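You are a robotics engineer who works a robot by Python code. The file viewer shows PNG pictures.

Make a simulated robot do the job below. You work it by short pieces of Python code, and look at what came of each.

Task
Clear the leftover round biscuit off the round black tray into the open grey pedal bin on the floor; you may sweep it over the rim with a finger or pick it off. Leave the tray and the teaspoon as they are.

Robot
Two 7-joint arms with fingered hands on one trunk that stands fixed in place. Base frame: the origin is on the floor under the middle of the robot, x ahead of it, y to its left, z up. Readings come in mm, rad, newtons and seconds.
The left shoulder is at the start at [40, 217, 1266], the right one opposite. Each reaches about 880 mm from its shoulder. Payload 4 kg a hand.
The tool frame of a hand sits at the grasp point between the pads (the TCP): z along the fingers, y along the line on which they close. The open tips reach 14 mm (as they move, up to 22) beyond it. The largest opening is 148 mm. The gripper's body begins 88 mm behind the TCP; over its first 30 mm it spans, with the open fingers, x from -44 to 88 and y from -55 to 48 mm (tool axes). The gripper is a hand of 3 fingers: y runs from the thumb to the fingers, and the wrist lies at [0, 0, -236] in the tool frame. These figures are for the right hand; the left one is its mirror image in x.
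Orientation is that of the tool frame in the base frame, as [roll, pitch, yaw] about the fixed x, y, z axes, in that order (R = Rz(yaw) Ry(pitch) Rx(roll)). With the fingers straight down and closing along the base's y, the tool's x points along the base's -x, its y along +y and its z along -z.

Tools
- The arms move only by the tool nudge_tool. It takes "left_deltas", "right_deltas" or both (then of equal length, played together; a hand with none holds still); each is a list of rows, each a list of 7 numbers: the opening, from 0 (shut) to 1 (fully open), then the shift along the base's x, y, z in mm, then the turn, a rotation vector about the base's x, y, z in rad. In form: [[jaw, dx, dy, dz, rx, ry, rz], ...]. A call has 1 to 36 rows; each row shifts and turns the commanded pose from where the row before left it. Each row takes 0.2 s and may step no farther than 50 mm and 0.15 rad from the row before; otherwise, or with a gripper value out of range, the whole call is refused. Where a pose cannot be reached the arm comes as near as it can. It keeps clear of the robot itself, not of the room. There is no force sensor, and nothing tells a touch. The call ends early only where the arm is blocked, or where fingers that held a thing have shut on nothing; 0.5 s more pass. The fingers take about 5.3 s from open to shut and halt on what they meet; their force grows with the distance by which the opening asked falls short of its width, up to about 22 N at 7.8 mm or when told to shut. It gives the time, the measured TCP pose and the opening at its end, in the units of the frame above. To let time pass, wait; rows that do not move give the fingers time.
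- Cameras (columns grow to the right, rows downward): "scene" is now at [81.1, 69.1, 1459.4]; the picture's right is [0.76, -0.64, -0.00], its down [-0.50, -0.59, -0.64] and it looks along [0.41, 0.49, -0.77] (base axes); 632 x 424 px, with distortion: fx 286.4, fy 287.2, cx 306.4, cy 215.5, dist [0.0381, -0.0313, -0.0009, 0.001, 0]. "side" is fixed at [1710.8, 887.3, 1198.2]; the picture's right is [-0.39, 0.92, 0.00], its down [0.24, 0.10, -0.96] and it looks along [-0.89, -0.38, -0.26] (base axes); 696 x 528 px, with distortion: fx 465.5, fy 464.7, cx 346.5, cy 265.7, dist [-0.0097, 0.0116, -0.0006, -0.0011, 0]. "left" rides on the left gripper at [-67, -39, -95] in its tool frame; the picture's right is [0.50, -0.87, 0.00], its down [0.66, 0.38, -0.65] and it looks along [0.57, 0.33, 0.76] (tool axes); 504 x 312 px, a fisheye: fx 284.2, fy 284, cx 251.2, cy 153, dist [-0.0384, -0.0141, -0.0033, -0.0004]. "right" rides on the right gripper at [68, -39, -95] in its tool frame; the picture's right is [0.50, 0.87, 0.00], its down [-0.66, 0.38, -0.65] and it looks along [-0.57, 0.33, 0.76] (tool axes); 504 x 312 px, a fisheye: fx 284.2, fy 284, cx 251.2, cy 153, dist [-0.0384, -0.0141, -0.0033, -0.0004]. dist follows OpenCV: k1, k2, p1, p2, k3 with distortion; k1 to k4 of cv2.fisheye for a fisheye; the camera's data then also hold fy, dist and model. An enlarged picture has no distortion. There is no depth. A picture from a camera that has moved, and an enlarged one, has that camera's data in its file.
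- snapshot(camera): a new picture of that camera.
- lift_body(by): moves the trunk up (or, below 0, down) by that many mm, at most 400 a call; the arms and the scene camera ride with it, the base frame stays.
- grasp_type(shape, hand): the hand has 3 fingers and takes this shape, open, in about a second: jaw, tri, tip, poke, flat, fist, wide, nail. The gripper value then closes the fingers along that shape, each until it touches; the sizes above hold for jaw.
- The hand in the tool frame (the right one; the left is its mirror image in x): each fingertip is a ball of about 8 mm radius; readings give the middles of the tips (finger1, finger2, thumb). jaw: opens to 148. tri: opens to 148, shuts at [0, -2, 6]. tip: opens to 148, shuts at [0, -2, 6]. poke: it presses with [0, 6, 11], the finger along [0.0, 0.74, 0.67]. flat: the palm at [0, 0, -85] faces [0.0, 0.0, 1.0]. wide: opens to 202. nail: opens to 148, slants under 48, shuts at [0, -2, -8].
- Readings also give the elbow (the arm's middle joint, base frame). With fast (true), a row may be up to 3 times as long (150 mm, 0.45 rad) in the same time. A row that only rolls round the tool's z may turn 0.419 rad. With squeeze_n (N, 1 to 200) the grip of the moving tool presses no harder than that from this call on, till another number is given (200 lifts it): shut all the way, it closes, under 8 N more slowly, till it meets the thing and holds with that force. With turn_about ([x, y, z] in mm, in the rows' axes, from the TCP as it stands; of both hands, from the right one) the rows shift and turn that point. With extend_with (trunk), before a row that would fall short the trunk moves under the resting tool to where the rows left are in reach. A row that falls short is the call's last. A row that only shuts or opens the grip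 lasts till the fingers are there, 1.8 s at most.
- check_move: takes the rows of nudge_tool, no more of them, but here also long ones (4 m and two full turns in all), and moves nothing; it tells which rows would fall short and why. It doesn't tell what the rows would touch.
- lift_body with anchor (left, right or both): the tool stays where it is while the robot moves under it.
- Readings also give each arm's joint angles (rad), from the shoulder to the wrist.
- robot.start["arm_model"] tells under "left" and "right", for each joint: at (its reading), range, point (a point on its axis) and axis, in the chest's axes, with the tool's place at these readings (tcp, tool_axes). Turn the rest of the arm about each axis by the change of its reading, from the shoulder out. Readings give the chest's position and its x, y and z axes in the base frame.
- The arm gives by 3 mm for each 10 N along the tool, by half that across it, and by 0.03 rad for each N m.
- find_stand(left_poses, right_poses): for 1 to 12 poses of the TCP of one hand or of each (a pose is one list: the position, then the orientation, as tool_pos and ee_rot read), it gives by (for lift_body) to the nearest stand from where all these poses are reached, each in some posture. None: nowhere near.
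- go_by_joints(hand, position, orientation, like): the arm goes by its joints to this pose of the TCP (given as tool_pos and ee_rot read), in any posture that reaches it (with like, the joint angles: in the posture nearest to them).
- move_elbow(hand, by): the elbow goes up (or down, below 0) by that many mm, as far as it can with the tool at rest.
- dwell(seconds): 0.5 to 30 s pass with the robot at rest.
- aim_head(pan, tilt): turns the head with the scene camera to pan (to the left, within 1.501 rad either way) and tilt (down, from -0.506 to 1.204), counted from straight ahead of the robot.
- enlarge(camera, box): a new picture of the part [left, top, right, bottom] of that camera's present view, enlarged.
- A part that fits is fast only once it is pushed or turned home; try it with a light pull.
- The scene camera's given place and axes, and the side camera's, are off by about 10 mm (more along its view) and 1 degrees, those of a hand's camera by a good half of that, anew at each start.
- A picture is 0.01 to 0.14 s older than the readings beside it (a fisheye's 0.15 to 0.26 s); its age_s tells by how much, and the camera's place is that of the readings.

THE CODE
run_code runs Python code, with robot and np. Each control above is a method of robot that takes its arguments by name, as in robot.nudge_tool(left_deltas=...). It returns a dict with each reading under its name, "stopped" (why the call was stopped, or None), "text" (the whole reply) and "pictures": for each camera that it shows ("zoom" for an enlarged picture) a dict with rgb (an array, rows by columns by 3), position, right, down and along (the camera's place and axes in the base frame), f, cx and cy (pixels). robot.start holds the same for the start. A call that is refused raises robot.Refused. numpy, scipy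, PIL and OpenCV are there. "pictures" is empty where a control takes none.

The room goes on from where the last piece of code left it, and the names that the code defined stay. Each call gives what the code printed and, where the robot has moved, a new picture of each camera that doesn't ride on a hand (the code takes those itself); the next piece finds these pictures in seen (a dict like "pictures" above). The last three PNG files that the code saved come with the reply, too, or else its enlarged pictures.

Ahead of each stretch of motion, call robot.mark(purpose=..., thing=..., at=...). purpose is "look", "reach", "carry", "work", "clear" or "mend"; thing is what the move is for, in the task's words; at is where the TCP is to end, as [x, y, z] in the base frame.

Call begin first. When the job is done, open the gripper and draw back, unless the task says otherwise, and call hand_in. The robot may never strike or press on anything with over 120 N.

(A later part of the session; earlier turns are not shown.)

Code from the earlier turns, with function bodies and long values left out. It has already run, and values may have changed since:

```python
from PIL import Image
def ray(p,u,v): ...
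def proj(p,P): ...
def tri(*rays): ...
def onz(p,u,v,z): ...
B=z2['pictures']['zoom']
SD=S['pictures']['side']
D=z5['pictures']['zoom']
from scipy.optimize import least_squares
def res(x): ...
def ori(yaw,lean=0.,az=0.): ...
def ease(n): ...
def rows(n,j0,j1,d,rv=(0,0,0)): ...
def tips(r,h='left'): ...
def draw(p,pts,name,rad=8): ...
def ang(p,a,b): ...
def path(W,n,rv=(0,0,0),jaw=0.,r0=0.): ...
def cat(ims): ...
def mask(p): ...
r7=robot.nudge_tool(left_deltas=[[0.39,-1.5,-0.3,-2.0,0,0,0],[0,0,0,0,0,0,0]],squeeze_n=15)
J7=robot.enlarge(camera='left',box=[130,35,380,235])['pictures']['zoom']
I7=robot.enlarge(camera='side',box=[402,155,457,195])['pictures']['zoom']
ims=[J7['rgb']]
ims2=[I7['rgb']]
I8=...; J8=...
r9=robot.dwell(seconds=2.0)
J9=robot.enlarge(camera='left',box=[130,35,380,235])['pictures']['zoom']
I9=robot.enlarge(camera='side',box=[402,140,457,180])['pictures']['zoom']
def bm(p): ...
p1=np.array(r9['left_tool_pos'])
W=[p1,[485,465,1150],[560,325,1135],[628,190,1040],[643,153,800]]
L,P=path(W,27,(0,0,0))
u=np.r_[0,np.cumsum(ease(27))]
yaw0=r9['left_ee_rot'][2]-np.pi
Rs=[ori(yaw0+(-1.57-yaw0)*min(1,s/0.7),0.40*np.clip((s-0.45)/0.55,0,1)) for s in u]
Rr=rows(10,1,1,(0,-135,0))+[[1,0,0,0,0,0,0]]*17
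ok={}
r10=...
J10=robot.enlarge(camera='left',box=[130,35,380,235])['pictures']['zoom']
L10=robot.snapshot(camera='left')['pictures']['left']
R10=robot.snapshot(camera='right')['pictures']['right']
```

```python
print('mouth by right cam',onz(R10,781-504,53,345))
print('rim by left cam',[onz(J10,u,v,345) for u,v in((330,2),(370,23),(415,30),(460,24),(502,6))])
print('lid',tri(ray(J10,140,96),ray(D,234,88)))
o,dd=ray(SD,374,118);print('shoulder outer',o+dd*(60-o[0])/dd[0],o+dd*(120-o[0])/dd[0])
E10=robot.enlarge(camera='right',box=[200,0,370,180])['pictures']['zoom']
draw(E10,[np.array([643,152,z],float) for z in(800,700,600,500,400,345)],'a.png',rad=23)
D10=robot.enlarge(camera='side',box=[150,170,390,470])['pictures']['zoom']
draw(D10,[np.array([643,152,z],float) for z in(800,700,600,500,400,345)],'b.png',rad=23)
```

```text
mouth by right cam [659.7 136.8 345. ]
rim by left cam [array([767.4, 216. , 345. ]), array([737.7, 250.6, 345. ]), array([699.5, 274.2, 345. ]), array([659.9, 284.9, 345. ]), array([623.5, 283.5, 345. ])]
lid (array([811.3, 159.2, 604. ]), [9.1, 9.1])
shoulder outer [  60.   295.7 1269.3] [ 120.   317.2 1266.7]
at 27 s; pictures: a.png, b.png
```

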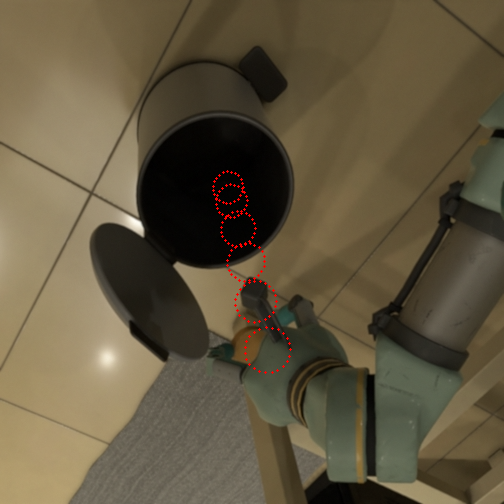

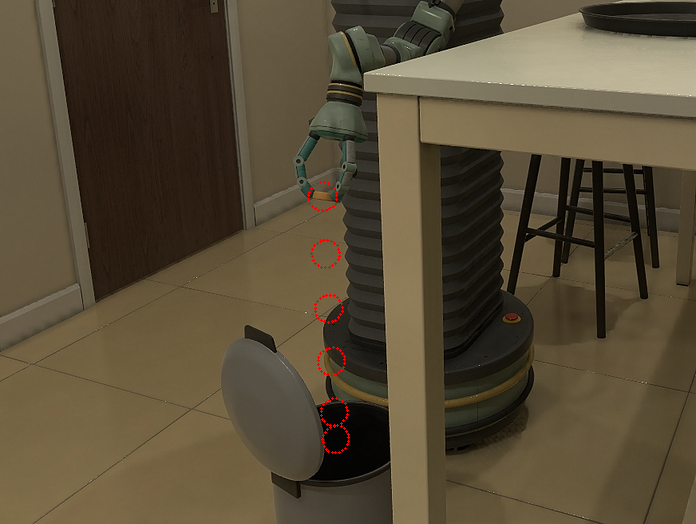

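```python
robot.mark(purpose='carry',thing='round biscuit',at=[643,152,402])
r11=robot.lift_body(by=-400);print(r11['text'])
E11=robot.enlarge(camera='right',box=[200,0,420,200])['pictures']['zoom']
D11=robot.enlarge(camera='side',box=[170,320,370,500])['pictures']['zoom']
L11=robot.snapshot(camera='left')['pictures']['left']
Image.fromarray(E11['rgb']).save('a.png');Image.fromarray(D11['rgb']).save('b.png');Image.fromarray(L11['rgb']).save('c.png')
```

```text
t: 30.8
left_tool_pos: [642.8, 151.6, 568.6]
left_ee_rot: [2.741, -0.001, 1.575]
left_grip_width: 43.5
left_shape: jaw
left_fingertips: [[-24.8, 15.1, 5.0], [24.4, 15.2, 4.4], [-0.3, -27.4, 4.1]]
left_joint angles: [0.623, -0.255, 0.225, 1.204, 2.344, 1.649, 2.539]
left_elbow: [270.6, 132.2, 758.4]
left hand out of reach, approached as far as the arm can: row 1 (row 1: the arm would meet the robot's body; short by 164.0 mm and 0.0 rad)
right_tool_pos: [444.8, -98.6, 1042.1]
right_ee_rot: [3.141, -0.003, -3.141]
right_grip_width: 148.0
right_shape: jaw
right_fingertips: [[70.4, 40.5, 6.3], [-70.2, 40.3, 5.5], [-0.6, -82.2, 6.1]]
right_joint angles: [2.089, 0.442, -1.504, 1.642, -1.899, 2.278, 2.023]
right_elbow: [336.5, -345.7, 1201.9]
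trunk travel left (down, up): [-199.0, 307.0]
chest position: [5.3, -1.1, 1029.3]
chest axes: [[1.0, 0.0, -0.0045], [0.0, 1.0, 0.0005], [0.0045, -0.0005, 1.0]]
head pan, tilt: [0.871, 0.874]
at 31 s; pictures: scene, side, a.png, b.png, c.png
```

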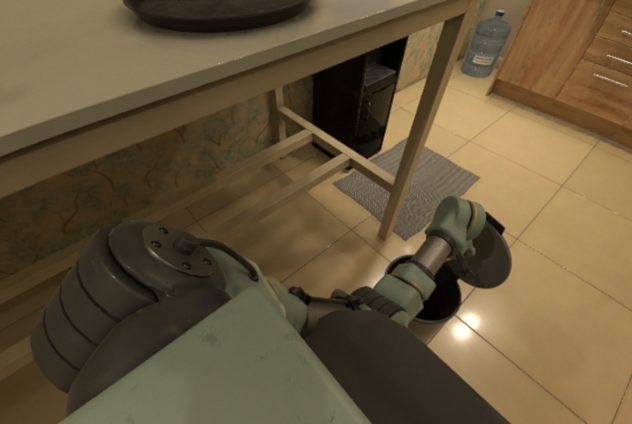

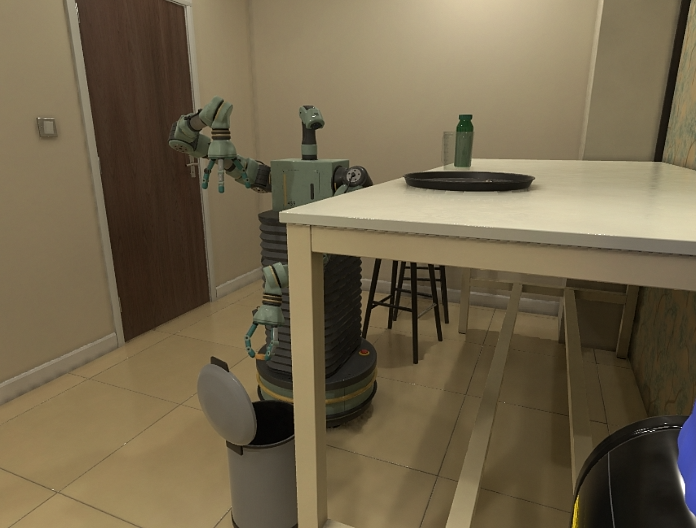

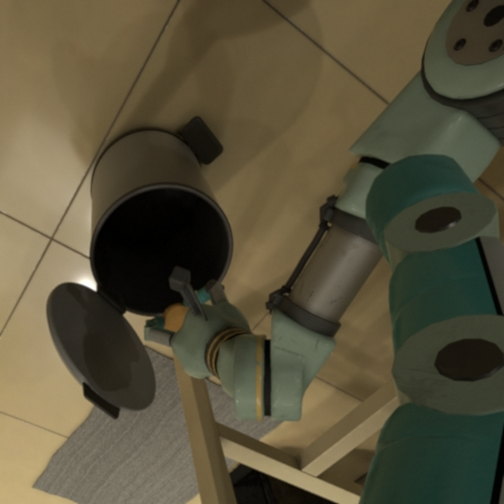

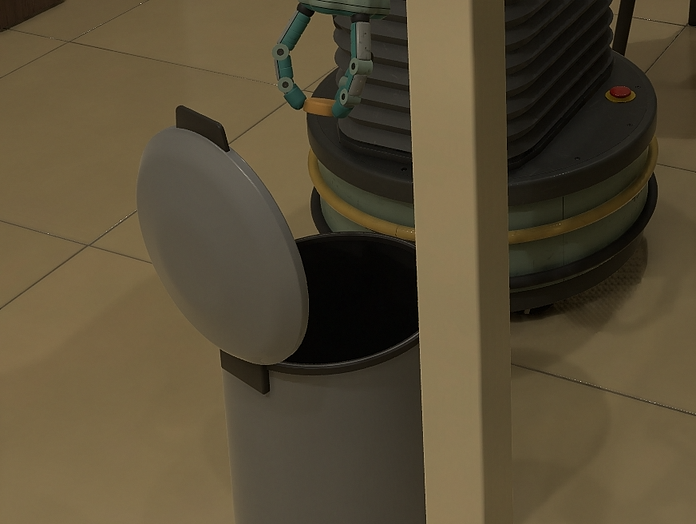

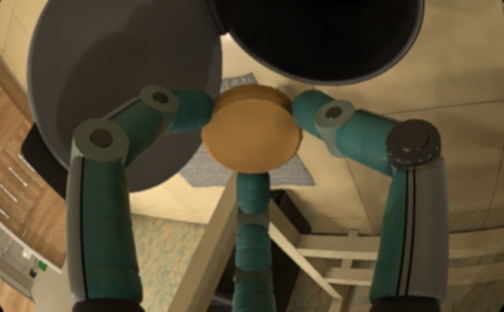

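```python
for dz,ln in((-80,0),(-100,0.15),(-130,0.2),(-150,0.25),(-165,0.35)):
    print(dz,ln,robot.check_move(left_deltas=rows(8,0,0,(5,6,dz),(0,-ln,0)))['text'][:330])
```

```text
-80 0 every row is in reach
left fingertips at the last pose, as now bent (base frame): [[664.0, 134.0, 488.0], [664.0, 183.0, 488.0], [625.0, 158.0, 472.0]]
-100 0.15 every row is in reach
left fingertips at the last pose, as now bent (base frame): [[664.0, 134.0, 470.0], [663.0, 183.0, 470.0], [628.0, 158.0, 448.0]]
-130 0.2 left hand would fall short: row 6, 7, 8 (row 6: the arm would meet the robot's body; short by 4.0 mm and 0.0 rad; another posture of the arm reaches the last pose; with extend_with the robot looks for a place from which the rows are in reach)
left fingertips at the last pose, as now bent (base frame): [[663.0, 134.0, 441.0], [66
-150 0.25 left hand would fall short: row 5, 6, 7, 8 (row 5: the arm would meet the robot's body; short by 7.0 mm and 0.017 rad; another posture of the arm reaches the last pose; with extend_with the robot looks for a place from which the rows are in reach)
left fingertips at the last pose, as now bent (base frame): [[663.0, 134.0, 422.0]
-165 0.35 left hand would fall short: row 4, 5, 6, 7, 8 (row 4: the arm would meet the robot's body; short by 14.0 mm and 0.035 rad; another posture of the arm reaches the last pose; with extend_with the robot looks for a place from which the rows are in reach)
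left fingertips at the last pose, as now bent (base frame): [[663.0, 134.0, 40
at 31 s; pictures: scene, side
```

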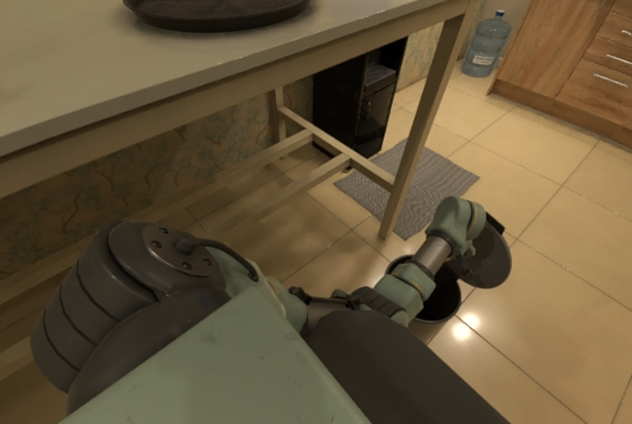

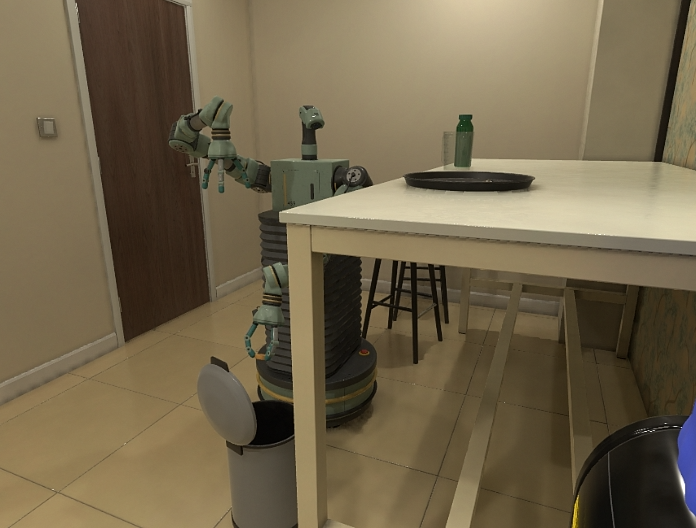

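```python
pp=[(232,36),(262,63),(300,80),(340,84),(380,74),(410,48),(423,10)]
Q=np.array([onz(L11,u,v+2,345)[:2] for u,v in pp])
rr=least_squares(lambda x:np.linalg.norm(Q-x[:2],axis=1)-x[2],[650,150,120]);print(rr.x,rr.fun)
for dy in (10,20):
  for dz in (-100,-115,-130,-145):
    print(dy,dz,[(ln,'every row' in robot.check_move(left_deltas=rows(7,0,0,(5,dy,dz),(0,-ln,0)))['text']) for ln in (0,0.05,0.1,0.15,0.2)])
```

```text
[656.5 159.1 120.7] [ 0.5 -0.3 -0.4 -0.4  0.7  0.4 -0.6]
10 -100 [(0, True), (0.05, True), (0.1, True), (0.15, True), (0.2, False)]
10 -115 [(0, True), (0.05, True), (0.1, True), (0.15, True), (0.2, False)]
10 -130 [(0, True), (0.05, True), (0.1, True), (0.15, True), (0.2, False)]
10 -145 [(0, True), (0.05, True), (0.1, True), (0.15, True), (0.2, False)]
20 -100 [(0, True), (0.05, True), (0.1, True), (0.15, True), (0.2, False)]
20 -115 [(0, True), (0.05, True), (0.1, True), (0.15, True), (0.2, True)]
20 -130 [(0, True), (0.05, True), (0.1, True), (0.15, True), (0.2, True)]
20 -145 [(0, True), (0.05, True), (0.1, True), (0.15, True), (0.2, True)]
at 31 s; pictures: scene, side
```

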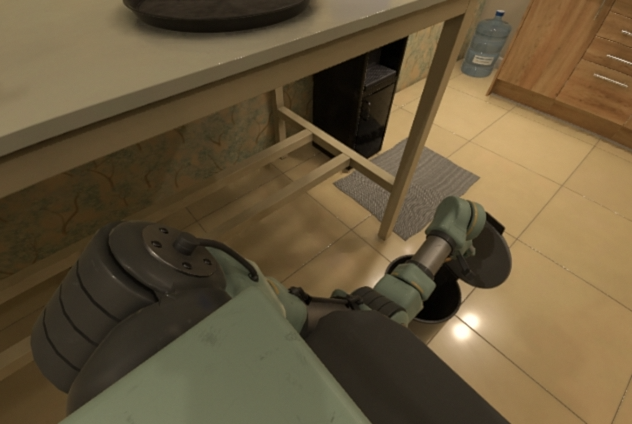

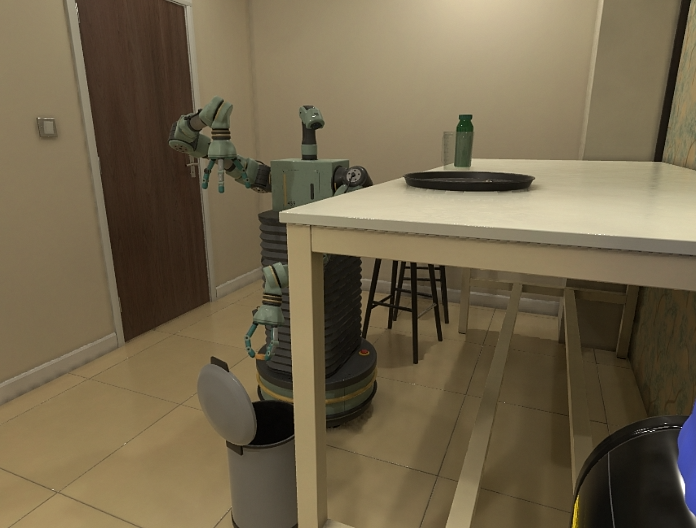

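```python
L=rows(7,0,0,(6,10,-140),(0,-0.08,0))
ck=robot.check_move(left_deltas=L)['text'];print(ck)
if 'every row' in ck:
    robot.mark(purpose='carry',thing='round biscuit',at=[649,161,429])
    r12=robot.nudge_tool(left_deltas=L);print({k:r12[k] for k in('left_tool_pos','left_grip_width','left_elbow','stopped')})
    q=np.array(r12['left_tool_pos'])
    D12=robot.enlarge(camera='side',box=[170,320,370,500])['pictures']['zoom'];Image.fromarray(D12['rgb']).save('a.png')
    if np.linalg.norm(q[:2]-[655,158])<25 and r12['stopped'] is None:
        robot.mark(purpose='clear',thing='round biscuit',at=q.tolist())
        r13=robot.nudge_tool(left_deltas=[[0.5,0,0,0,0,0,0]]);print(r13['text'])
        E13=robot.enlarge(camera='right',box=[215,35,325,145])['pictures']['zoom']
        K13=robot.enlarge(camera='scene',box=[370,190,520,335])['pictures']['zoom']
        L13=robot.snapshot(camera='left')['pictures']['left']
        Image.fromarray(cat([E13['rgb'],K13['rgb']])).save('b.png');Image.fromarray(L13['rgb']).save('c.png')
```

```text
every row is in reach
left fingertips at the last pose, as now bent (base frame): [[665.0, 137.0, 429.0], [665.0, 186.0, 429.0], [628.0, 162.0, 410.0]]
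{'left_tool_pos': [648.3, 164.1, 426.1], 'left_grip_width': 43.5, 'left_elbow': [287.1, 160.2, 765.9], 'stopped': None}
t: 33.9
left_tool_pos: [648.5, 164.1, 426.4]
left_ee_rot: [2.665, -0.004, 1.576]
left_grip_width: 73.7
left_shape: jaw
left_fingertips: [[-39.1, 22.0, 5.7], [38.2, 22.4, 4.8], [0.2, -45.1, 6.6]]
left_joint angles: [0.679, -0.19, 0.417, 0.572, 2.527, 0.834, 2.847]
left_elbow: [287.1, 160.2, 765.9]
right_tool_pos: [444.6, -97.9, 1041.0]
right_ee_rot: [3.141, -0.005, -3.141]
right_grip_width: 148.0
right_shape: jaw
right_fingertips: [[70.4, 40.5, 6.3], [-70.2, 40.3, 5.5], [-0.6, -82.2, 6.1]]
right_joint angles: [2.086, 0.442, -1.503, 1.646, -1.899, 2.274, 2.026]
right_elbow: [336.5, -345.7, 1201.9]
left joints allow a turn about the tool's z of: [6.109, -0.175]
trunk travel left (down, up): [-199.0, 307.0]
chest position: [5.5, -0.9, 1029.3]
chest axes: [[1.0, 0.0, -0.0046], [0.0, 1.0, 0.0004], [0.0046, -0.0004, 1.0]]
head pan, tilt: [0.871, 0.874]
at 34 s; pictures: scene, side, a.png, b.png, c.png
```

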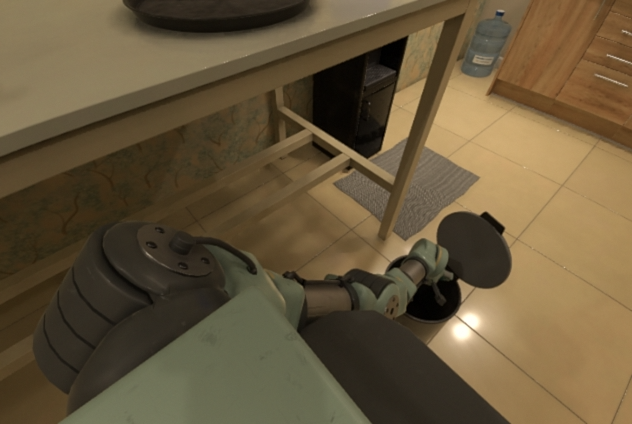

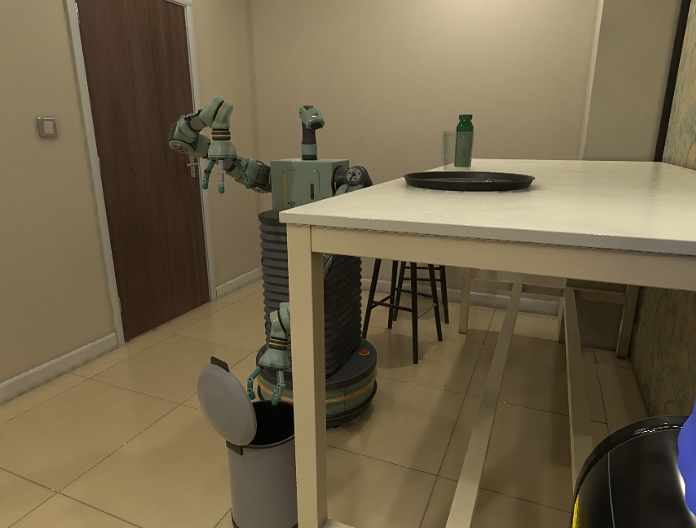

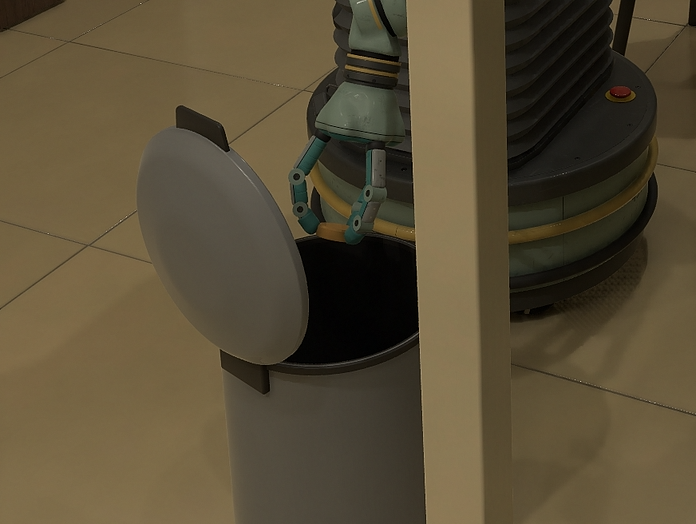

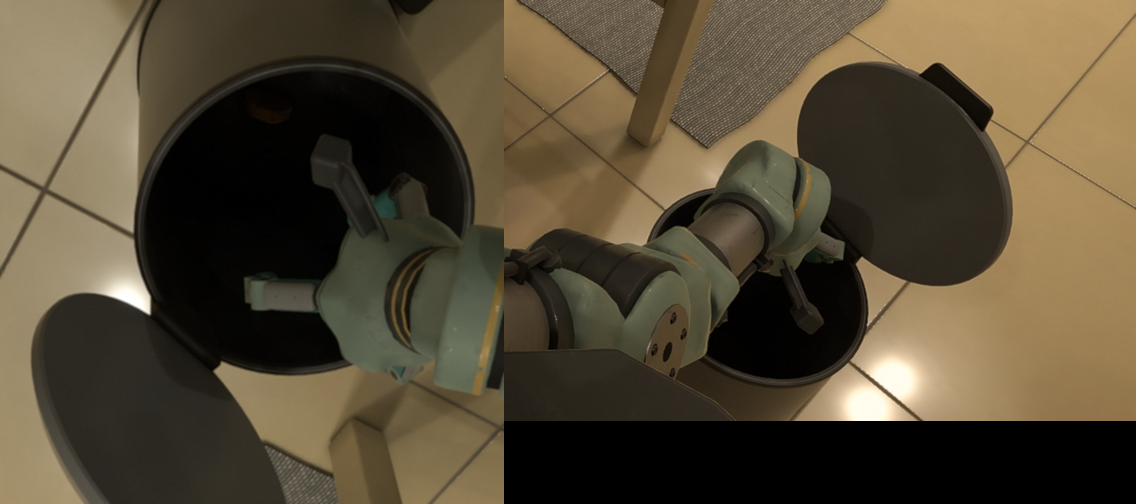

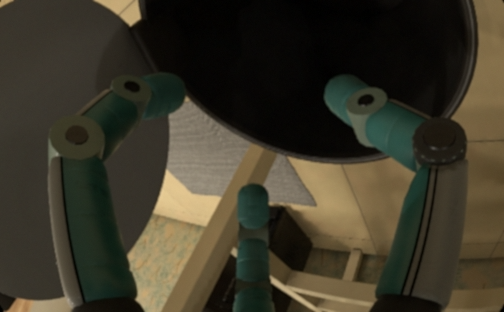

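```python
L=rows(13,0.55,1.0,(-15,0,290))
ck=robot.check_move(left_deltas=L)['text'];print(ck)
if 'every row' in ck:
    robot.mark(purpose='clear',thing='grey pedal bin',at=(q+[-15,0,290]).tolist())
    r14=robot.nudge_tool(left_deltas=L);print({k:r14[k] for k in('left_tool_pos','left_grip_width','stopped')})
    E14=robot.enlarge(camera='right',box=[215,35,325,145])['pictures']['zoom']
    B14=robot.enlarge(camera='side',box=[390,140,550,220])['pictures']['zoom']
    Image.fromarray((255*(E14['rgb']/255.)**0.55).astype(np.uint8)).save('a.png')
    Image.fromarray(cat([B['rgb'],B14['rgb']])).save('b.png')
```

```text
every row is in reach
left fingertips at the last pose, as now bent (base frame): [[656.0, 124.0, 722.0], [656.0, 201.0, 722.0], [597.0, 162.0, 691.0]]
{'left_tool_pos': [633.8, 164.5, 716.2], 'left_grip_width': 147.8, 'stopped': None}
at 38 s; pictures: scene, side, a.png, b.png
```

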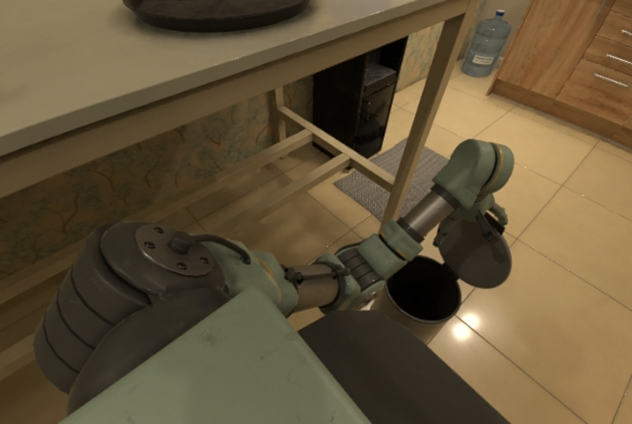

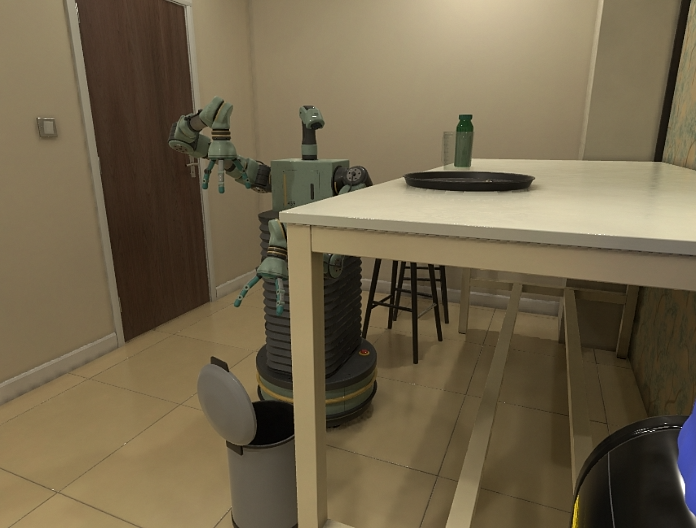

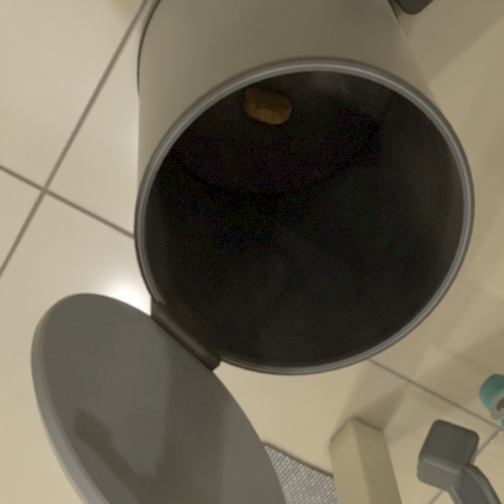

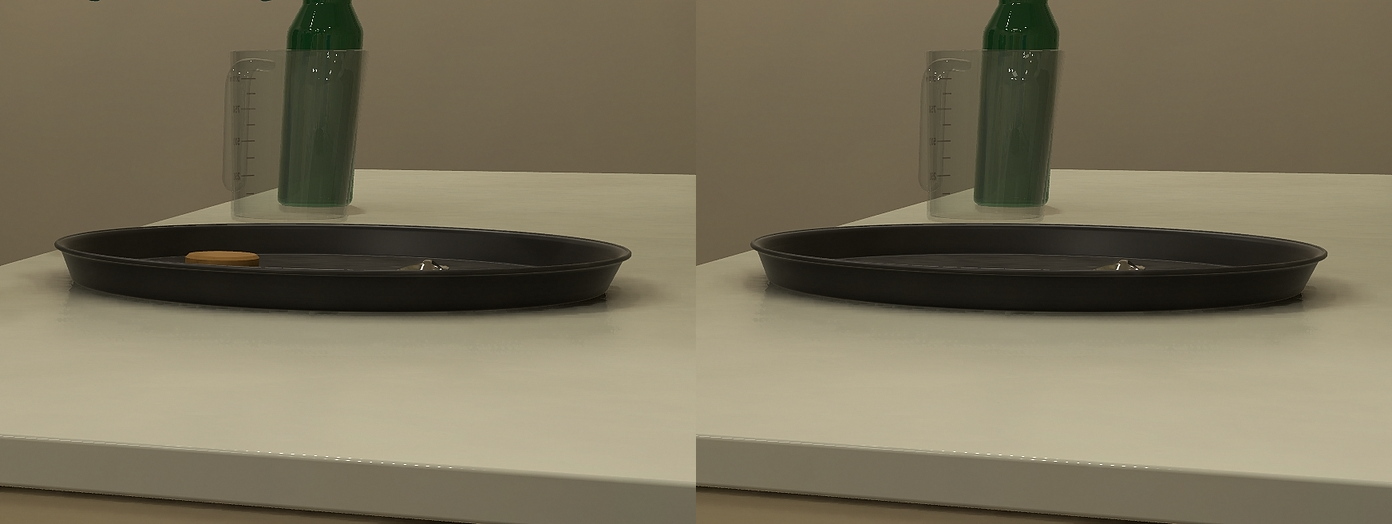

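Request:
hand_in()

```text
Handed in.
```

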